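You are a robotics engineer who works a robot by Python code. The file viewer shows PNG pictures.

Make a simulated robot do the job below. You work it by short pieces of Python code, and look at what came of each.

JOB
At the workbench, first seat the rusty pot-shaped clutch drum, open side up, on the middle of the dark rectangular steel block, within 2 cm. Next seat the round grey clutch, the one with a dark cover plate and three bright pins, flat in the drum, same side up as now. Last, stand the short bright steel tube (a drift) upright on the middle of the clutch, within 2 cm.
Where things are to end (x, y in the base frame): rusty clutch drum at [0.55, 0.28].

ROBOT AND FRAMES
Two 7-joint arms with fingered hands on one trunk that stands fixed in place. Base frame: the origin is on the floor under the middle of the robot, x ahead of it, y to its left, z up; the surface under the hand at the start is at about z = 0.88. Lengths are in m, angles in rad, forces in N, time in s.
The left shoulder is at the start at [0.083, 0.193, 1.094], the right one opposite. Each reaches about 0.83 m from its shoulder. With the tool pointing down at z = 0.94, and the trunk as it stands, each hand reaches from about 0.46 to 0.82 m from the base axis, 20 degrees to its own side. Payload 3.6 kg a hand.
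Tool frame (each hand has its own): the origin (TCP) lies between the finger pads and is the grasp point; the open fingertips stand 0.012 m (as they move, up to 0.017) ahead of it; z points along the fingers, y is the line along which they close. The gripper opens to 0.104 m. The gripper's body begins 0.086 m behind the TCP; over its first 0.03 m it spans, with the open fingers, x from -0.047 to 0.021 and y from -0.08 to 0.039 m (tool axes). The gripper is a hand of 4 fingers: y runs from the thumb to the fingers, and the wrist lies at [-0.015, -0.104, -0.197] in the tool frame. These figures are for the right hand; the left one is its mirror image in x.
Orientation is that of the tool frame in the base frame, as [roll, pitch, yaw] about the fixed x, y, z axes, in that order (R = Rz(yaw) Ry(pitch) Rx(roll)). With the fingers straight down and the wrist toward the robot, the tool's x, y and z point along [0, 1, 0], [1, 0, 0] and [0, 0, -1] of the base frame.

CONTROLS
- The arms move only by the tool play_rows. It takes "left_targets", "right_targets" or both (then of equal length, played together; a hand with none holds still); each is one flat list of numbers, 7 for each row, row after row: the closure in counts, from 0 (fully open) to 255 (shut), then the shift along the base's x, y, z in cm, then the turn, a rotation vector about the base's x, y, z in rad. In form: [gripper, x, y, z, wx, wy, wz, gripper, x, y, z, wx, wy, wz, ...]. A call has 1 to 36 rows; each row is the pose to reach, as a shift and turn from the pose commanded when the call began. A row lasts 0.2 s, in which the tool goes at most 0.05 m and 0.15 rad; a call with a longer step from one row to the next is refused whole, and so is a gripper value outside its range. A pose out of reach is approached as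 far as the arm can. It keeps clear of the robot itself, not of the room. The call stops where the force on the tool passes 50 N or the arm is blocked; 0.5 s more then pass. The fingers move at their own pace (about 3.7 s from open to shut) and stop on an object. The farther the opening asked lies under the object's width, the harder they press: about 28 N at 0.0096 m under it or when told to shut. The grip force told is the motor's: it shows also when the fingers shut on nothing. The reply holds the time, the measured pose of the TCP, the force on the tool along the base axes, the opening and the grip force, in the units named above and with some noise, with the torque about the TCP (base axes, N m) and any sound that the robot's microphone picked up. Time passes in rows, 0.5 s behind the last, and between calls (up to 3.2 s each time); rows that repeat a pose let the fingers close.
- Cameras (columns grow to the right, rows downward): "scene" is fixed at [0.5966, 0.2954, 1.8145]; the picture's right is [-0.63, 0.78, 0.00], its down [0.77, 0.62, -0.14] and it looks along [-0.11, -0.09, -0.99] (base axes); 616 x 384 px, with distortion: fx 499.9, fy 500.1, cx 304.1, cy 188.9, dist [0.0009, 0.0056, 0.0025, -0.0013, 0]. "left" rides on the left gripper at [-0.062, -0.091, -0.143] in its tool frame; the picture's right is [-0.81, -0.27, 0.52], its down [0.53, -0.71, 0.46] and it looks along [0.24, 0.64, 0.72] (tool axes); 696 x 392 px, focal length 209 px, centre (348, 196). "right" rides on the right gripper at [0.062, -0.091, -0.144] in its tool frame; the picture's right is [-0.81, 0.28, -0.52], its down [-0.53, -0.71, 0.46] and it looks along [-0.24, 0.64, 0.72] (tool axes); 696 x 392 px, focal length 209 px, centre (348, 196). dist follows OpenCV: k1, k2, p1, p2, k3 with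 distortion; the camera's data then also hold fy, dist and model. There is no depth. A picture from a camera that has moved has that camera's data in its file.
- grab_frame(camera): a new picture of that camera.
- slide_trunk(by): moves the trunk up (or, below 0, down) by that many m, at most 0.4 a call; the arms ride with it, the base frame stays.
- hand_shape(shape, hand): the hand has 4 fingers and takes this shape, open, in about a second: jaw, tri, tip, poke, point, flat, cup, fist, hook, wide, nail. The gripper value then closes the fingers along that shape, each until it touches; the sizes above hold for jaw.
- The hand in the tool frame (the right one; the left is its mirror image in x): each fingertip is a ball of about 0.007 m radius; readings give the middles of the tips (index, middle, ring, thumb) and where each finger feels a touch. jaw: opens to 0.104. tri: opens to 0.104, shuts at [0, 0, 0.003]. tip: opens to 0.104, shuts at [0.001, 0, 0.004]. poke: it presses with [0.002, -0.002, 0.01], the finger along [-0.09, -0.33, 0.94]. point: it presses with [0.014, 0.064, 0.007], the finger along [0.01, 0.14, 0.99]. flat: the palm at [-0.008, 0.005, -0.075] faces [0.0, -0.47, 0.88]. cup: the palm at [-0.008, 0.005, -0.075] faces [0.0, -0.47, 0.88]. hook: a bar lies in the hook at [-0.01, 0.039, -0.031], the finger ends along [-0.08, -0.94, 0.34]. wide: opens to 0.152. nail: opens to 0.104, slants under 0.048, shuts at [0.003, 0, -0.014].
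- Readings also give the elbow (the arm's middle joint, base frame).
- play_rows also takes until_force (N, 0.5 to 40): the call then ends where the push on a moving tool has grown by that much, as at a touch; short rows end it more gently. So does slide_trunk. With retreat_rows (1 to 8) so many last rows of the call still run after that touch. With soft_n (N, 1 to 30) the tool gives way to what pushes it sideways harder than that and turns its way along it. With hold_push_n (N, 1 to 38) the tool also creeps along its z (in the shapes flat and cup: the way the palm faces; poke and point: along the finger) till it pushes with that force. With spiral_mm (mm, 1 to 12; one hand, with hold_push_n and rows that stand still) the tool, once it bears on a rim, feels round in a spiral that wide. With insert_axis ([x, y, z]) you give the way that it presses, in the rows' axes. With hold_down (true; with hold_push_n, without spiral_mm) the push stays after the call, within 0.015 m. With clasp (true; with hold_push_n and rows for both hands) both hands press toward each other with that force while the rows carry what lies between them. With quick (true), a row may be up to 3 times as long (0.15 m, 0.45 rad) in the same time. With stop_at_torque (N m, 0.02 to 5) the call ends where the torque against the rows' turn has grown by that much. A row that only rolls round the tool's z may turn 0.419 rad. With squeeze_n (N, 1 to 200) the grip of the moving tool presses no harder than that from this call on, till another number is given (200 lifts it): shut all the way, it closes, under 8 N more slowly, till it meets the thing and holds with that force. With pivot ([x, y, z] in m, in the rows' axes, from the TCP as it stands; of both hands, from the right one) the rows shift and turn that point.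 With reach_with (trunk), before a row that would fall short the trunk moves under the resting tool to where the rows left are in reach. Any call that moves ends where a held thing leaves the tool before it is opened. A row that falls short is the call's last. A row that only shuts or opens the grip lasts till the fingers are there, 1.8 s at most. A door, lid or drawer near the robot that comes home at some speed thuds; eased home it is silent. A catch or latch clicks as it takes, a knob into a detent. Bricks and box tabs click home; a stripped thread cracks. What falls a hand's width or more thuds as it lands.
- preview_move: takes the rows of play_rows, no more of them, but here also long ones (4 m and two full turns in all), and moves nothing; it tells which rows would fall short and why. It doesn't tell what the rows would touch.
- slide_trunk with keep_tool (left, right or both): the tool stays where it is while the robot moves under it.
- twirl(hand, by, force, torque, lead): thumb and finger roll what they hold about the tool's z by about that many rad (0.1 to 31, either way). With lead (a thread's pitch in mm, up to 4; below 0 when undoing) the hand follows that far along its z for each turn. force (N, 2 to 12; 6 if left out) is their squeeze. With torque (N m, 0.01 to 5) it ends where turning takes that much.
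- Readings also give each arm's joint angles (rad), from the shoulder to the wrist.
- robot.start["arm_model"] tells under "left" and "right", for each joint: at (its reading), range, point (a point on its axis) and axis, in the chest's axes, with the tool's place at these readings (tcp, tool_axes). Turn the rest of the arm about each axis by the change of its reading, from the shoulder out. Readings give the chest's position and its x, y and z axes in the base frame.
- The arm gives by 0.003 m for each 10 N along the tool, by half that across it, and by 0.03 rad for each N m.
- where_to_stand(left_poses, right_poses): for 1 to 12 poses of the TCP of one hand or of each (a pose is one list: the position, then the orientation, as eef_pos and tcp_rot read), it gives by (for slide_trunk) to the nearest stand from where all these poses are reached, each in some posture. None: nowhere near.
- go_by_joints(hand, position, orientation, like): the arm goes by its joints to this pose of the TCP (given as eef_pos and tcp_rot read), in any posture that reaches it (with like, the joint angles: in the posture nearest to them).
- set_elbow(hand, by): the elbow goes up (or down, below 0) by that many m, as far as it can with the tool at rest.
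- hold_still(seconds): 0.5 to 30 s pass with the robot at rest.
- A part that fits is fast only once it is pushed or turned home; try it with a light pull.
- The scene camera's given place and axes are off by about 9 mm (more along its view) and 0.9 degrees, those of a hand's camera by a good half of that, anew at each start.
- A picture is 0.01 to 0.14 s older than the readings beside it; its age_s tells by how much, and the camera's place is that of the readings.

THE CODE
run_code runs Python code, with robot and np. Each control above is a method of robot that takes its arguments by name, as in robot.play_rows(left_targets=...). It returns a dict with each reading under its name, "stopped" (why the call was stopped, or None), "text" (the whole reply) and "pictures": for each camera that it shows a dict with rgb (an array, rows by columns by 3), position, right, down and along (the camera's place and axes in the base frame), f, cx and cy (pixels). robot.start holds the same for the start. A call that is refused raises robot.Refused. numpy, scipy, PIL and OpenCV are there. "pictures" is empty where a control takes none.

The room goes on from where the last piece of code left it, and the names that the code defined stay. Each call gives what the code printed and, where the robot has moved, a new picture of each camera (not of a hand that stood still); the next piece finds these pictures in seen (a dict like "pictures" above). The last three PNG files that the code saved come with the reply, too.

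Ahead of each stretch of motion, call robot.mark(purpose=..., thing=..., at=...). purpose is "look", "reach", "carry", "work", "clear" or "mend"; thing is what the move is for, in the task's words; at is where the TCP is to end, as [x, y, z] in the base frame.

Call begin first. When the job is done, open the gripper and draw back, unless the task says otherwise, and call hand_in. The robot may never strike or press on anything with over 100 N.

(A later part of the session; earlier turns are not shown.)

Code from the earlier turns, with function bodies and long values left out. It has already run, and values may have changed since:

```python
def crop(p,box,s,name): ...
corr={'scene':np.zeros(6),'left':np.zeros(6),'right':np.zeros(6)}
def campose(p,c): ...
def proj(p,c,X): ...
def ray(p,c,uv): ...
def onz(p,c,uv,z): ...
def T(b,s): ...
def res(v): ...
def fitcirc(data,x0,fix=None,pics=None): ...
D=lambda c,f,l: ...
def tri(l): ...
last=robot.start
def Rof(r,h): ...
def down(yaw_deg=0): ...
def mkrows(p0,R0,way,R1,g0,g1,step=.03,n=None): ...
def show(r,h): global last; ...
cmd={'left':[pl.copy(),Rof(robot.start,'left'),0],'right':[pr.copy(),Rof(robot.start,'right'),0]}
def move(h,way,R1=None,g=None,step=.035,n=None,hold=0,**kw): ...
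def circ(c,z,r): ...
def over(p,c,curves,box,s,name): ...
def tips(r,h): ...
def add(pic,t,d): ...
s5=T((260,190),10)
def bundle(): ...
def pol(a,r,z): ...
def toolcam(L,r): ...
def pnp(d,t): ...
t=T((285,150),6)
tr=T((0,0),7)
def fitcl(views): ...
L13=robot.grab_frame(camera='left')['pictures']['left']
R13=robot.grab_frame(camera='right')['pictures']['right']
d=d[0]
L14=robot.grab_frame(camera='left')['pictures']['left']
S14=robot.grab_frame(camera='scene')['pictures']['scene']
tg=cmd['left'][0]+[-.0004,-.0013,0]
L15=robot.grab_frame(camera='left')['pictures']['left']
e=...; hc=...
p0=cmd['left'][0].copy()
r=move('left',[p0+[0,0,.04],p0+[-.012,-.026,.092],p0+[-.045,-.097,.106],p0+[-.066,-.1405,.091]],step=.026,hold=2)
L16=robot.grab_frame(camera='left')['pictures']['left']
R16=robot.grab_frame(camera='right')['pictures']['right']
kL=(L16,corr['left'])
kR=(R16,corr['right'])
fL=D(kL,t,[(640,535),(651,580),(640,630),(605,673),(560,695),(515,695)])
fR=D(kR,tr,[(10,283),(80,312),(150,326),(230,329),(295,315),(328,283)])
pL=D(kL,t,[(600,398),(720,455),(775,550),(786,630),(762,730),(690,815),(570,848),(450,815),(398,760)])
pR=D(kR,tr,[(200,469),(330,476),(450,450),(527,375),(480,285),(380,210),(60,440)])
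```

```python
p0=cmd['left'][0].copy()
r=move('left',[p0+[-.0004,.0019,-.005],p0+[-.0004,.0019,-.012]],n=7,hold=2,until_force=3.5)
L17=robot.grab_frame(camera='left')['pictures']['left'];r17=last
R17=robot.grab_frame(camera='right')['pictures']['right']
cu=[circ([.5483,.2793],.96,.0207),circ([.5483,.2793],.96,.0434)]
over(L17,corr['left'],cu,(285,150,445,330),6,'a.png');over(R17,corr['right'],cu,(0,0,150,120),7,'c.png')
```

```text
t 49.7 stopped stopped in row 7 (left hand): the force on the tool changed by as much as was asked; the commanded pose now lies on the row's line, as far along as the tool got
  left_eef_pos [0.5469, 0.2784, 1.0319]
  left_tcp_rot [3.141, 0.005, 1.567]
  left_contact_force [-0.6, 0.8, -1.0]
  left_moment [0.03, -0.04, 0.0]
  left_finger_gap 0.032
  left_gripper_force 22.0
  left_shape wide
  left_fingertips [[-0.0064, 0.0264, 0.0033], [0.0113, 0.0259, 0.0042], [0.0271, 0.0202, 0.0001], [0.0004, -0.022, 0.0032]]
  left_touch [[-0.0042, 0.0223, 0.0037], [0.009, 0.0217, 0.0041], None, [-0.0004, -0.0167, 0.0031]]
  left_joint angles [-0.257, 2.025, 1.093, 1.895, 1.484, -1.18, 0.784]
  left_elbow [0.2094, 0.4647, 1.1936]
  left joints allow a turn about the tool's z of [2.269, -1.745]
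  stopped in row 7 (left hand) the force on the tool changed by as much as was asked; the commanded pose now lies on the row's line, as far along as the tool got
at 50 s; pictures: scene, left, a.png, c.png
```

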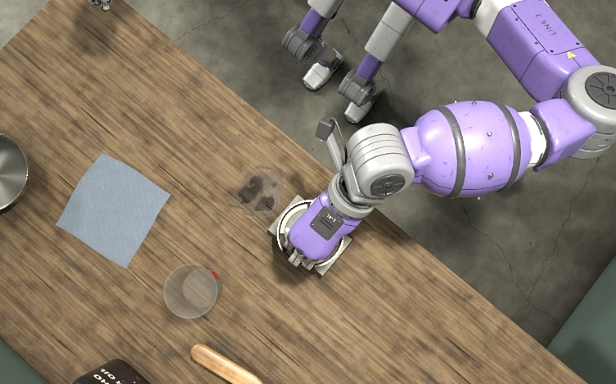

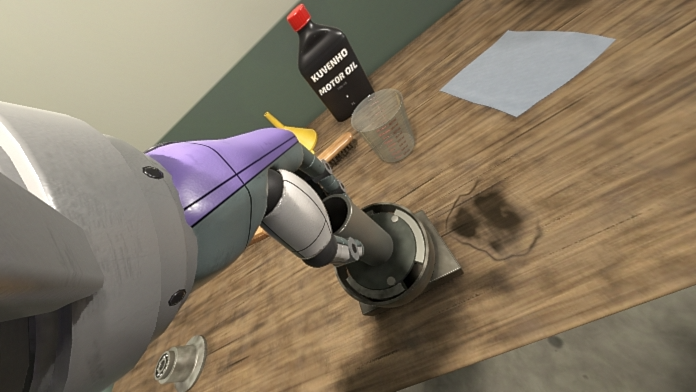

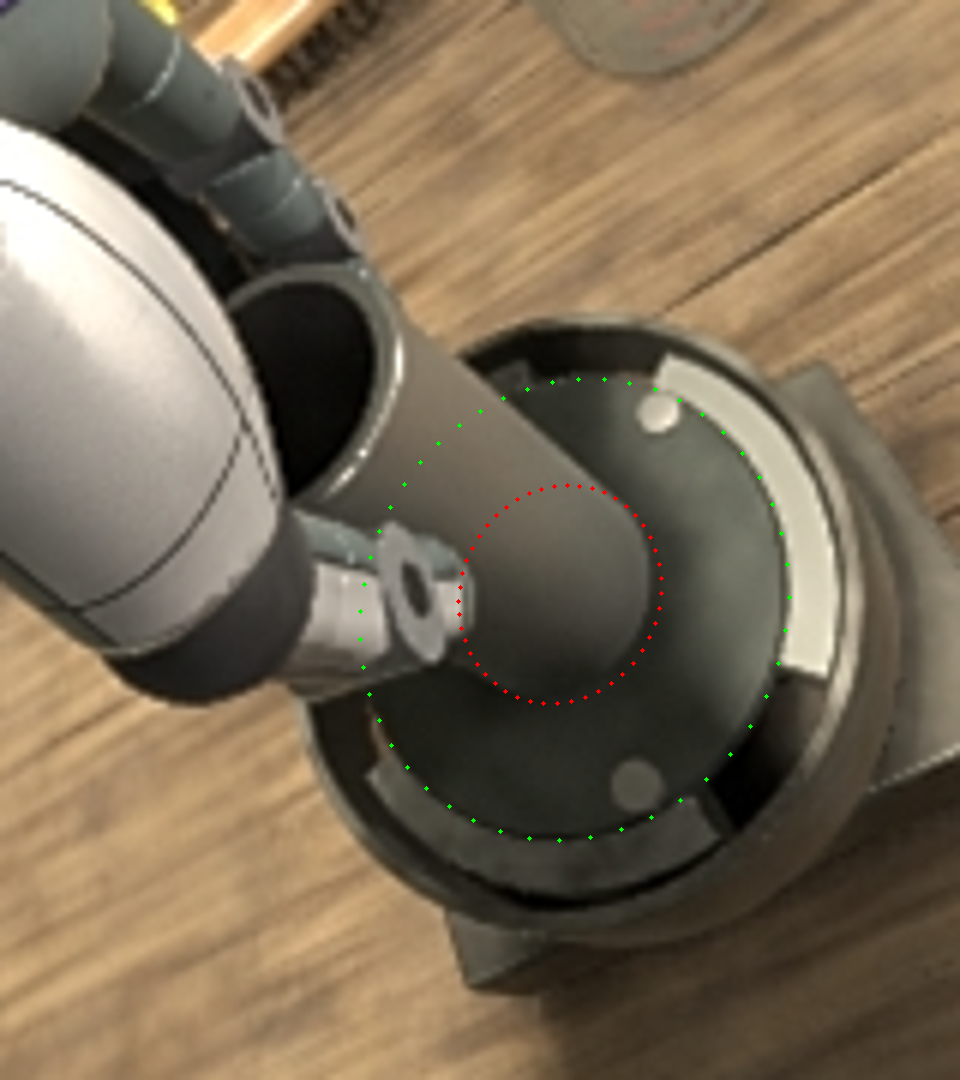

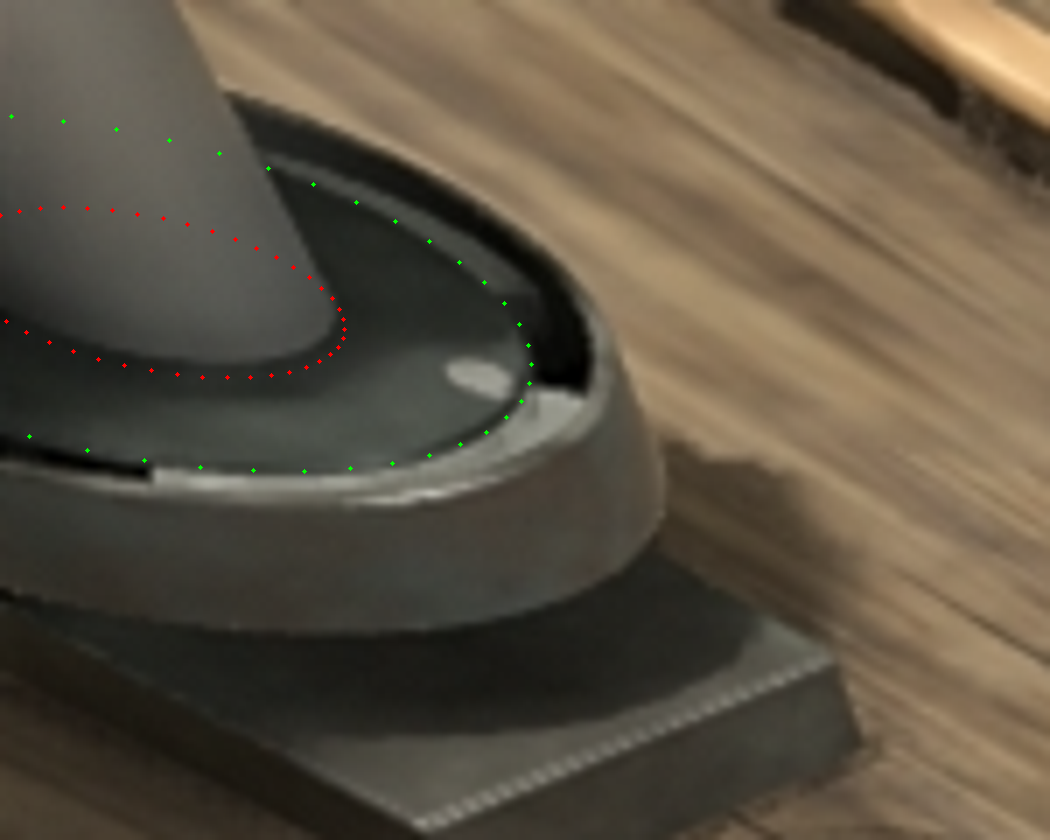

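```python
def avg(cam,n=8):
    ps=[robot.grab_frame(camera=cam)['pictures'][cam] for _ in range(n)]
    p=dict(ps[-1]);p['rgb']=np.clip((np.mean([q['rgb'] for q in ps],0)/255)**.6*300-20,0,255).astype(np.uint8);return p
La=avg('left');Ra=avg('right')
crop(La,(335,200,435,310),10,'a.png');crop(Ra,(0,0,100,85),12,'c.png')
kL=(L17,corr['left']);kR=(R17,corr['right'])
fL=D(kL,t,[(638,535),(649,580),(638,630),(603,673),(560,694),(515,693)])
fR=D(kR,tr,[(10,303),(80,337),(150,356),(230,362),(300,350),(334,318)])
print(fitcirc(fL+fR,[.55,.28,.97,.021]),fitcirc(fL+fR,[.55,.28,.97,.021],{3:.0207}))
k=(L14,corr['left'])
print('outer',fitcirc(D(k,t,[(228,300),(320,262),(385,285),(411,360),(385,450),(330,510)]),[.61,.42,.97,.02],{2:.9693}))
print('inner',fitcirc(D(k,t,[(235,318),(320,279),(365,305),(382,360),(360,440),(300,503)]),[.61,.42,.97,.02],{2:.9693}))
print('boss',fitcirc([(k,q) for q in [(555.5,178),(660,184),(604,150.5),(615,209.5)]],[.55,.28,.96,.02],{2:.9605}))
crop(L14,(540,135,680,225),7,'b.png')
```

```text
(array([0.5492, 0.2801, 0.9618, 0.0201]), np.float64(0.000336766448870808)) (array([0.5497, 0.2805, 0.962 , 0.0207]), np.float64(0.00038541945589873393))
outer (array([0.6146, 0.4176, 0.9693, 0.0206]), np.float64(0.0001508802274468166))
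inner (array([0.6149, 0.4179, 0.9693, 0.017 ]), np.float64(0.0003311904563427855))
boss (array([0.5495, 0.2775, 0.9605, 0.0163]), np.float64(8.769265494408504e-05))
at 50 s; pictures: a.png, c.png, b.png
```

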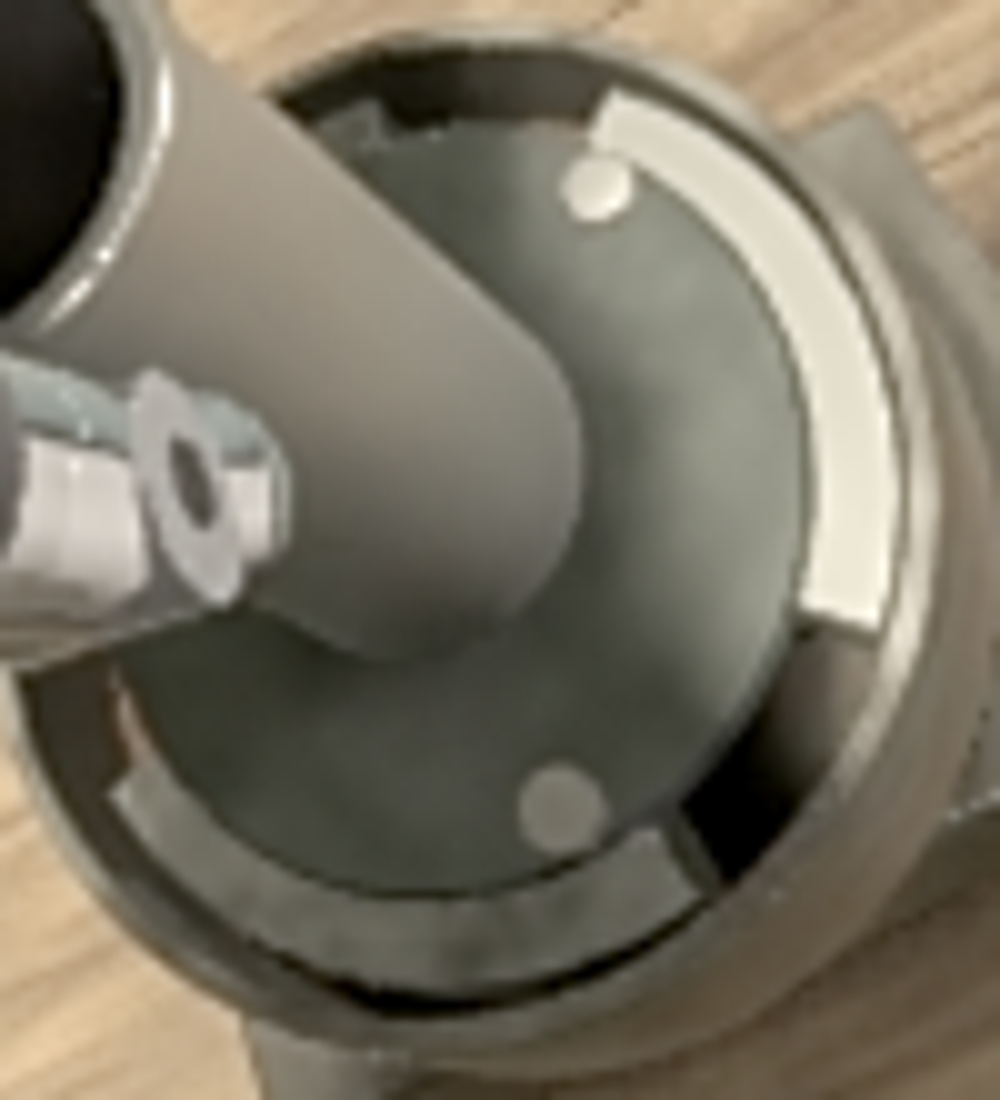

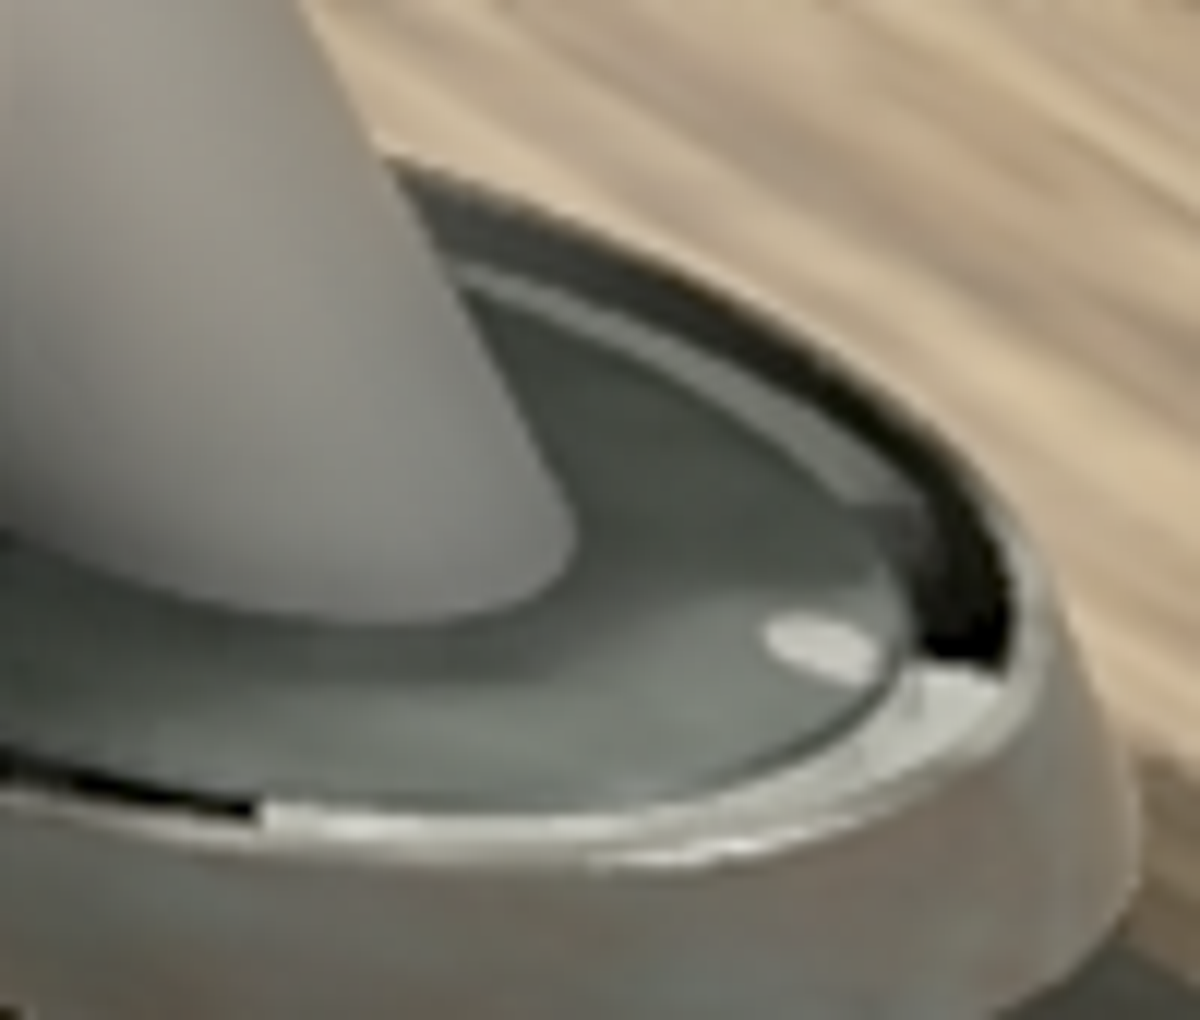

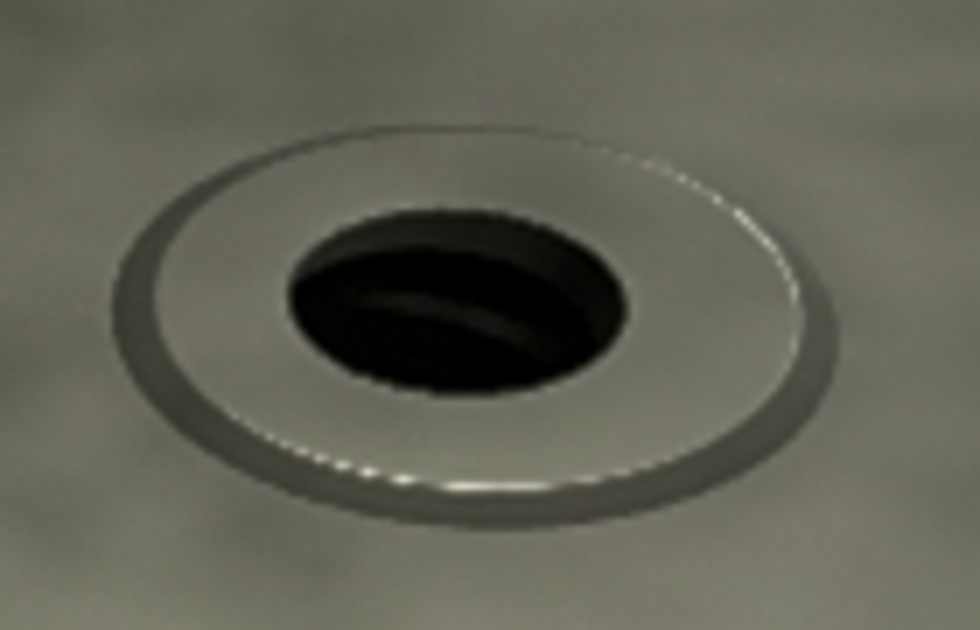

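```python
cmd['left'][0]=np.array([.548,.278,1.0315]);p0=cmd['left'][0].copy()
r=move('left',[p0+[-.0011,-.001,-.0002],p0+[-.0011,-.001,-.0022]],n=4,hold=2,until_force=5)
L18=avg('left');R18=avg('right')
over(L18,corr['left'],cu,(285,150,445,330),6,'a.png');over(R18,corr['right'],cu,(0,0,150,120),7,'c.png')
```

```text
t 51.1 stopped None
  left_eef_pos [0.5461, 0.2778, 1.0311]
  left_tcp_rot [3.138, 0.005, 1.569]
  left_contact_force [0.4, 0.7, 2.2]
  left_mean force [0.15, 0.45, 2.1]
  left_moment [-0.01, -0.05, -0.02]
  left_finger_gap 0.032
  left_gripper_force 22.0
  left_shape wide
  left_fingertips [[-0.0064, 0.0264, 0.0033], [0.0113, 0.0259, 0.0042], [0.0271, 0.0202, 0.0001], [0.0004, -0.022, 0.0032]]
  left_touch [[-0.004, 0.0228, 0.0046], [0.0092, 0.0234, 0.0037], None, [-0.0007, -0.0173, 0.0035]]
  left_joint angles [-0.255, 2.019, 1.091, 1.902, 1.48, -1.18, 0.787]
  left_elbow [0.2078, 0.462, 1.1918]
  right_mean force [0.34, 0.33, 0.03]
  left joints allow a turn about the tool's z of [2.269, -1.745]
at 51 s; pictures: scene, a.png, c.png
```

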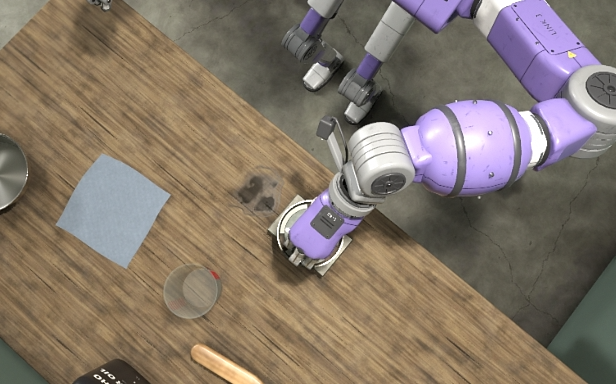

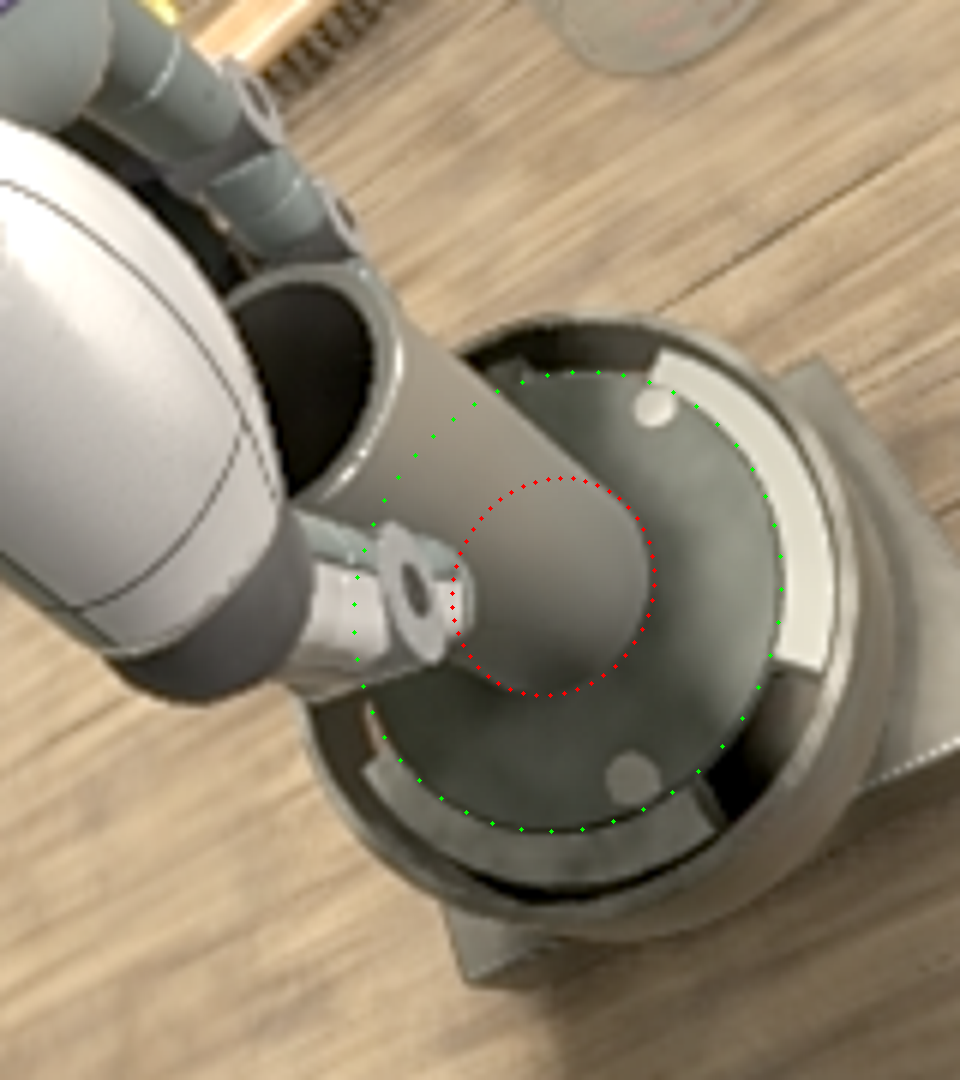

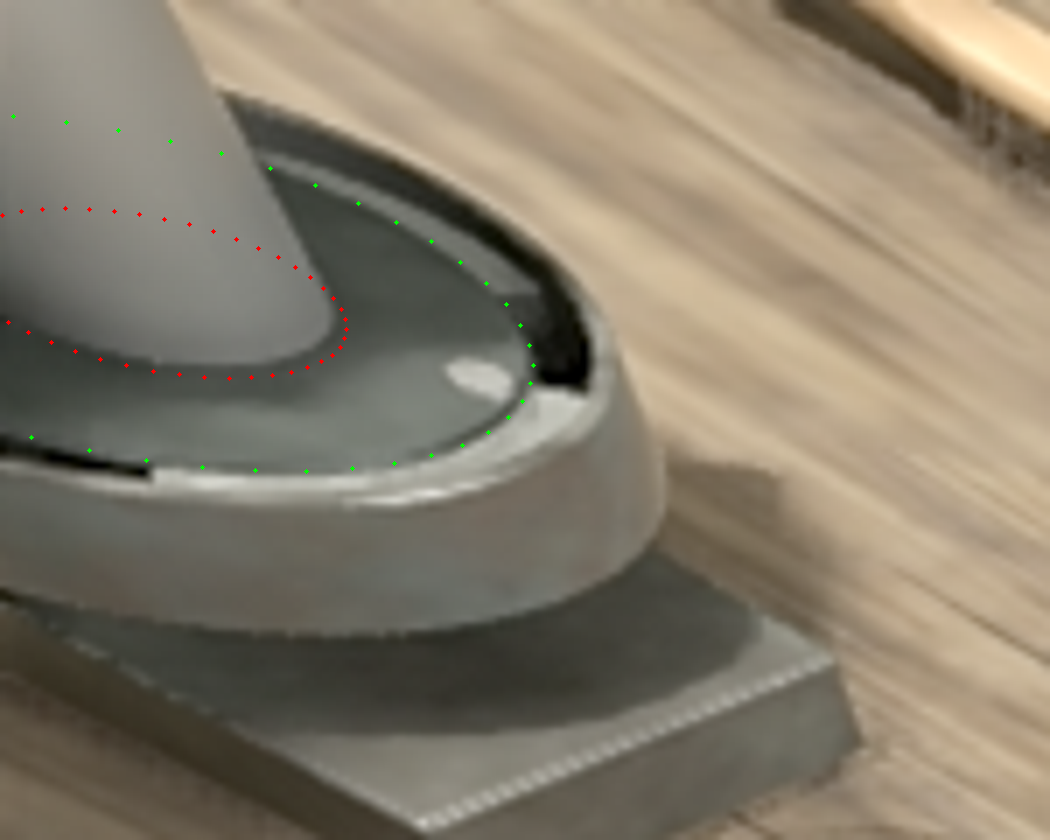

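```python
robot.mark(purpose='clear',thing='steel tube (drift)',at=[.44,.39,1.11])
rows=[]
for g in (198,180,130): rows+=[g,0,0,0,0,0,0]
r=robot.play_rows(left_targets=rows);show(r,'left');cmd['left'][2]=130
L19=avg('left');R19=avg('right')
cu=[circ([.5483,.2793],.961,.0207),circ([.5483,.2793],.96,.0434),circ([.5483,.2793],1.0495,.0207)]
over(L19,corr['left'],cu,(285,150,445,330),6,'a.png');over(R19,corr['right'],cu,(0,0,150,120),7,'c.png')
print(robot.preview_move(left_targets=mkrows(*cmd['left'][:2],[[.547,.278,1.075],[.52,.315,1.108],[.44,.41,1.11]],None,130,80))['text'])
```

```text
t 53.5 stopped None
  left_eef_pos [0.546, 0.2779, 1.0312]
  left_tcp_rot [-3.141, 0.006, 1.566]
  left_contact_force [-0.2, -0.3, 0.2]
  left_mean force [0.05, 0.2, 0.24]
  left_moment [-0.01, 0.0, -0.01]
  left_finger_gap 0.0739
  left_gripper_force 0.0
  left_shape wide
  left_fingertips [[-0.0058, 0.0441, 0.004], [0.0119, 0.0436, 0.004], [0.0265, 0.0446, -0.0005], [0.0006, -0.0447, 0.0033]]
  left_joint angles [-0.253, 2.021, 1.089, 1.901, 1.484, -1.18, 0.785]
  left_elbow [0.2099, 0.4621, 1.1927]
  right_mean force [0.06, 0.07, 0.17]
  left joints allow a turn about the tool's z of [2.269, -1.745]
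every row is in reach
left fingertips at the last pose, as now bent (base frame): [[0.483, 0.405, 1.106], [0.483, 0.423, 1.106], [0.483, 0.438, 1.11], [0.394, 0.411, 1.107]]
at 53 s; pictures: scene, left, a.png, c.png
```

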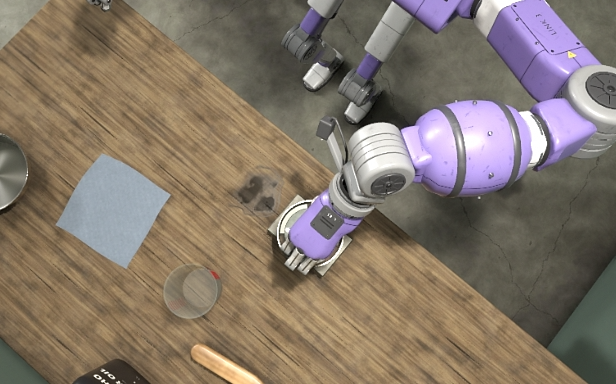

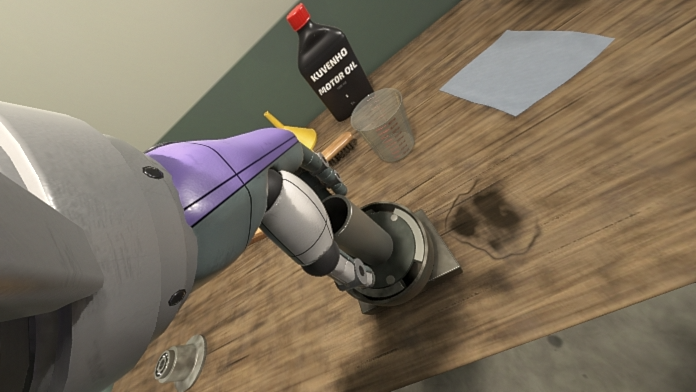

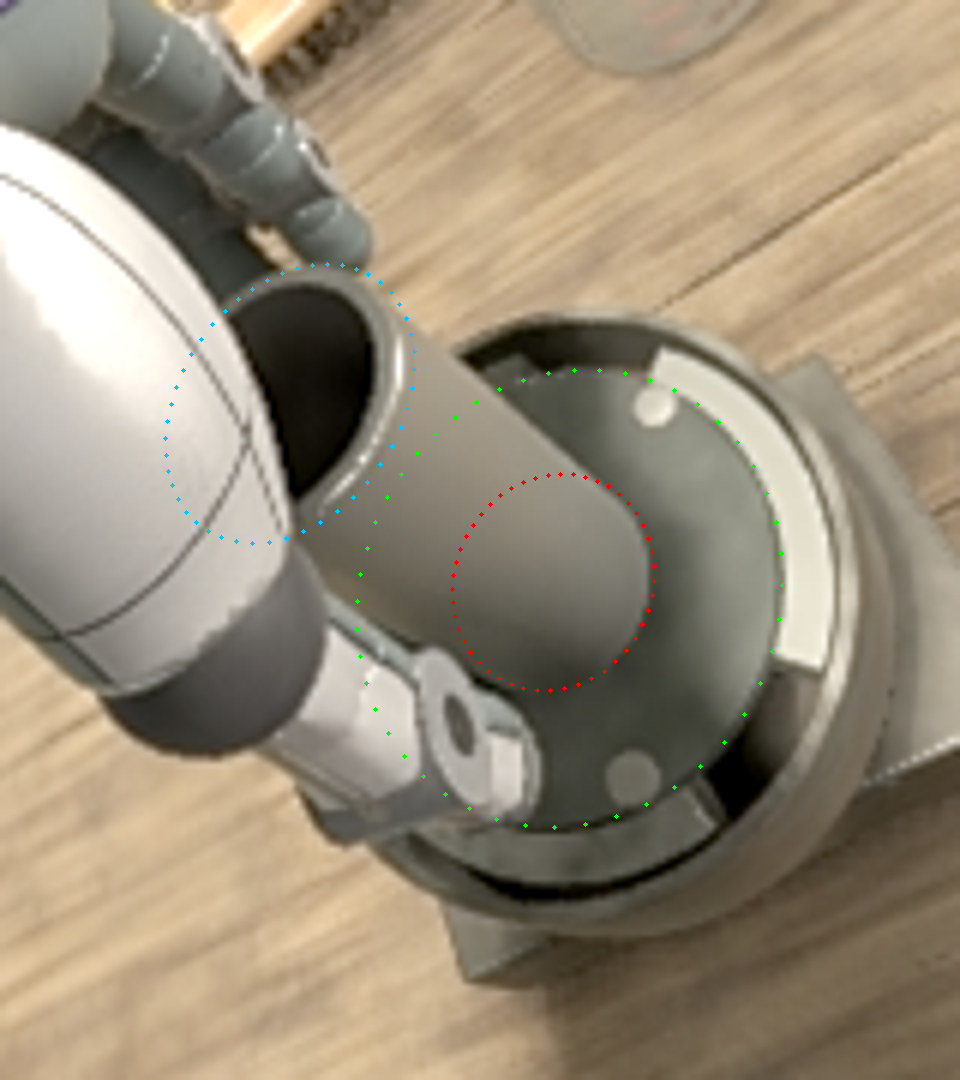

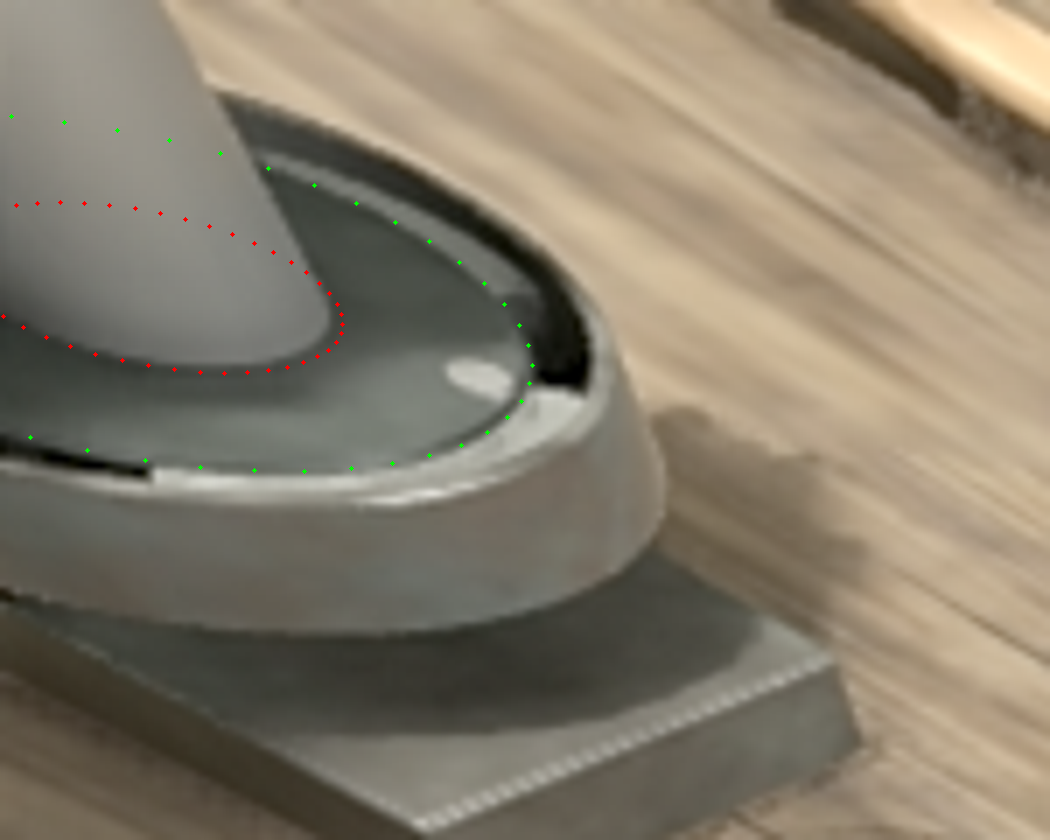

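```python
robot.mark(purpose='clear',thing='steel tube (drift)',at=[.44,.41,1.11])
r=move('left',[[.547,.278,1.075],[.52,.315,1.108],[.44,.41,1.11]],g=20,step=.032)
S20=robot.grab_frame(camera='scene')['pictures']['scene'];L20=robot.grab_frame(camera='left')['pictures']['left']
over(S20,corr['scene'],cu,(260,190,360,285),10,'b.png');over(L20,corr['left'],cu,(370,20,600,220),5,'a.png')
```

```text
t 56.1 stopped None
  left_eef_pos [0.4385, 0.4106, 1.1104]
  left_tcp_rot [3.14, 0.006, 1.566]
  left_contact_force [-0.1, -0.5, 0.5]
  left_moment [-0.01, -0.01, -0.03]
  left_finger_gap 0.1383
  left_gripper_force 0.0
  left_shape wide
  left_fingertips [[-0.0061, 0.0761, -0.009], [0.0105, 0.0771, -0.0075], [0.0286, 0.077, -0.011], [0.0013, -0.0767, -0.0077]]
  left_joint angles [0.101, 1.642, 1.155, 1.869, 1.616, -1.592, 0.365]
  left_elbow [0.1159, 0.5041, 1.1351]
  left joints allow a turn about the tool's z of [1.745, -2.443]
at 56 s; pictures: scene, left, b.png, a.png
```

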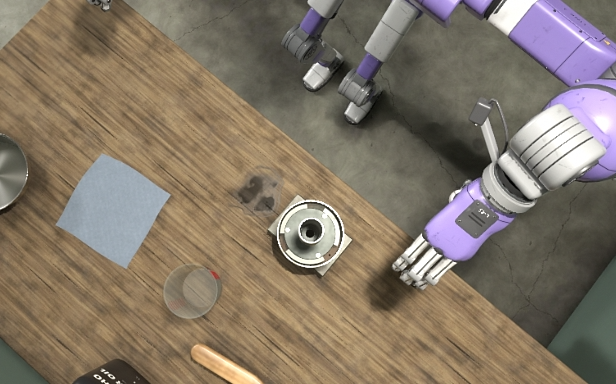

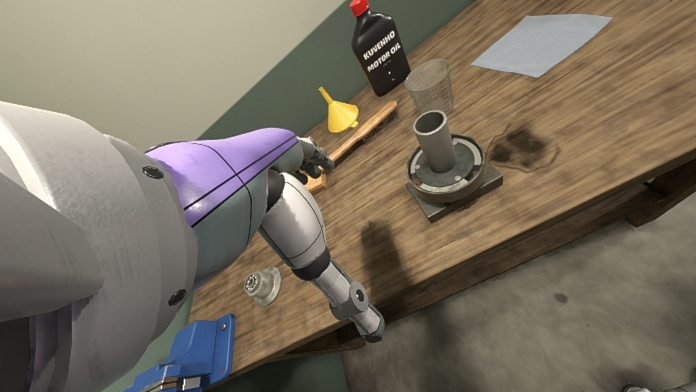

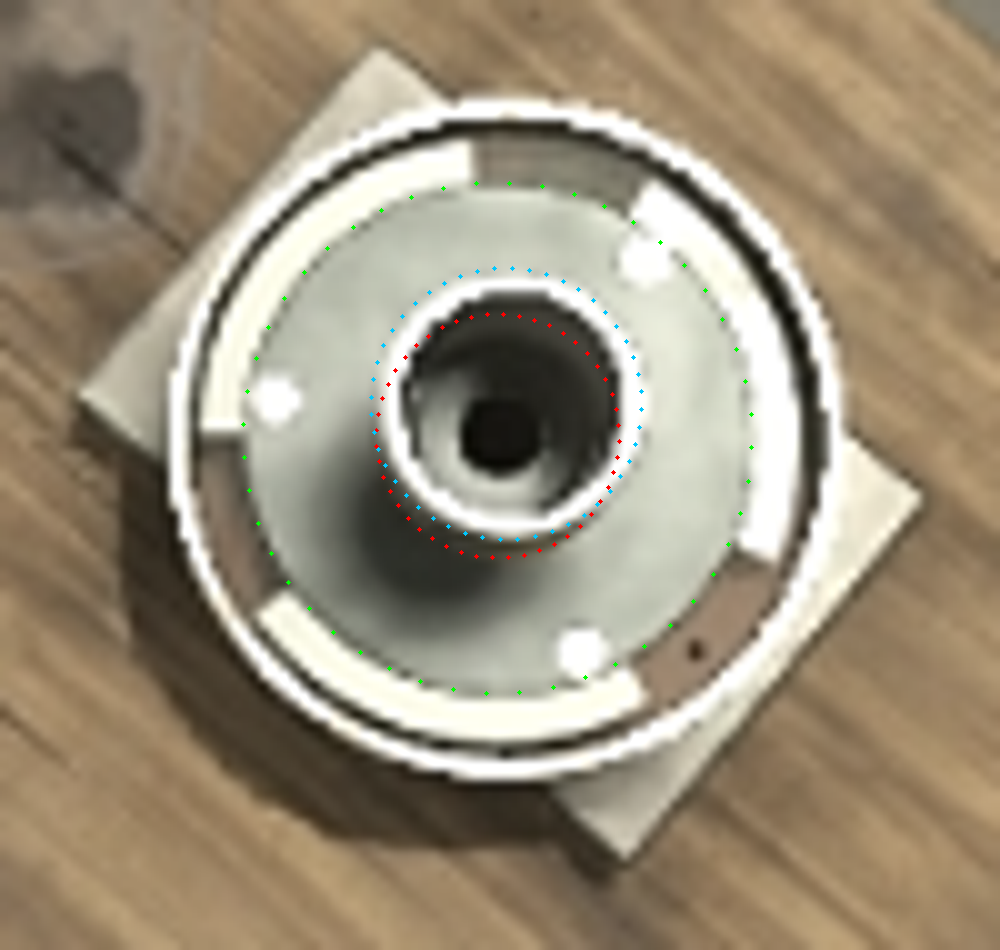

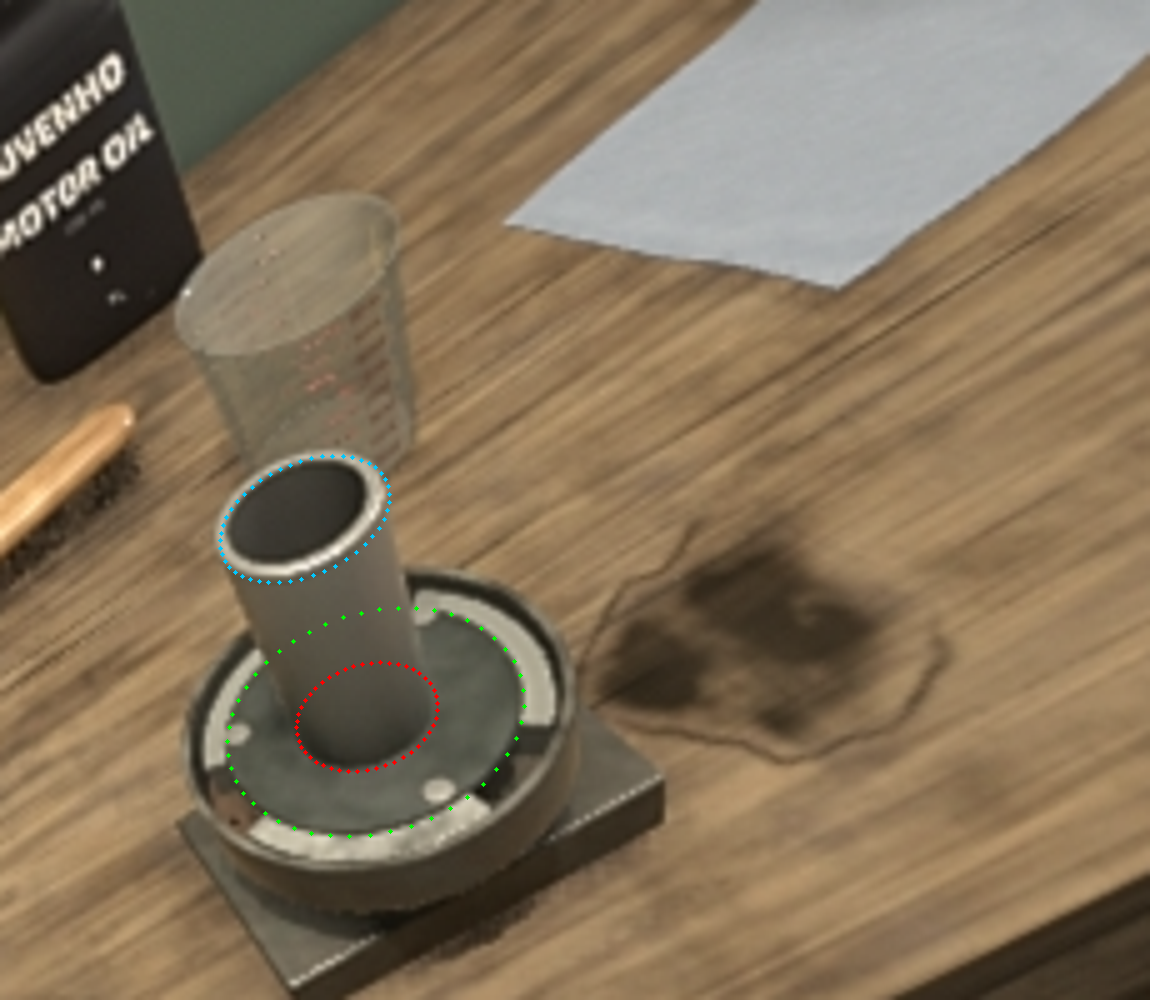

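Request:
hand_in()

```text
Handed in.
```

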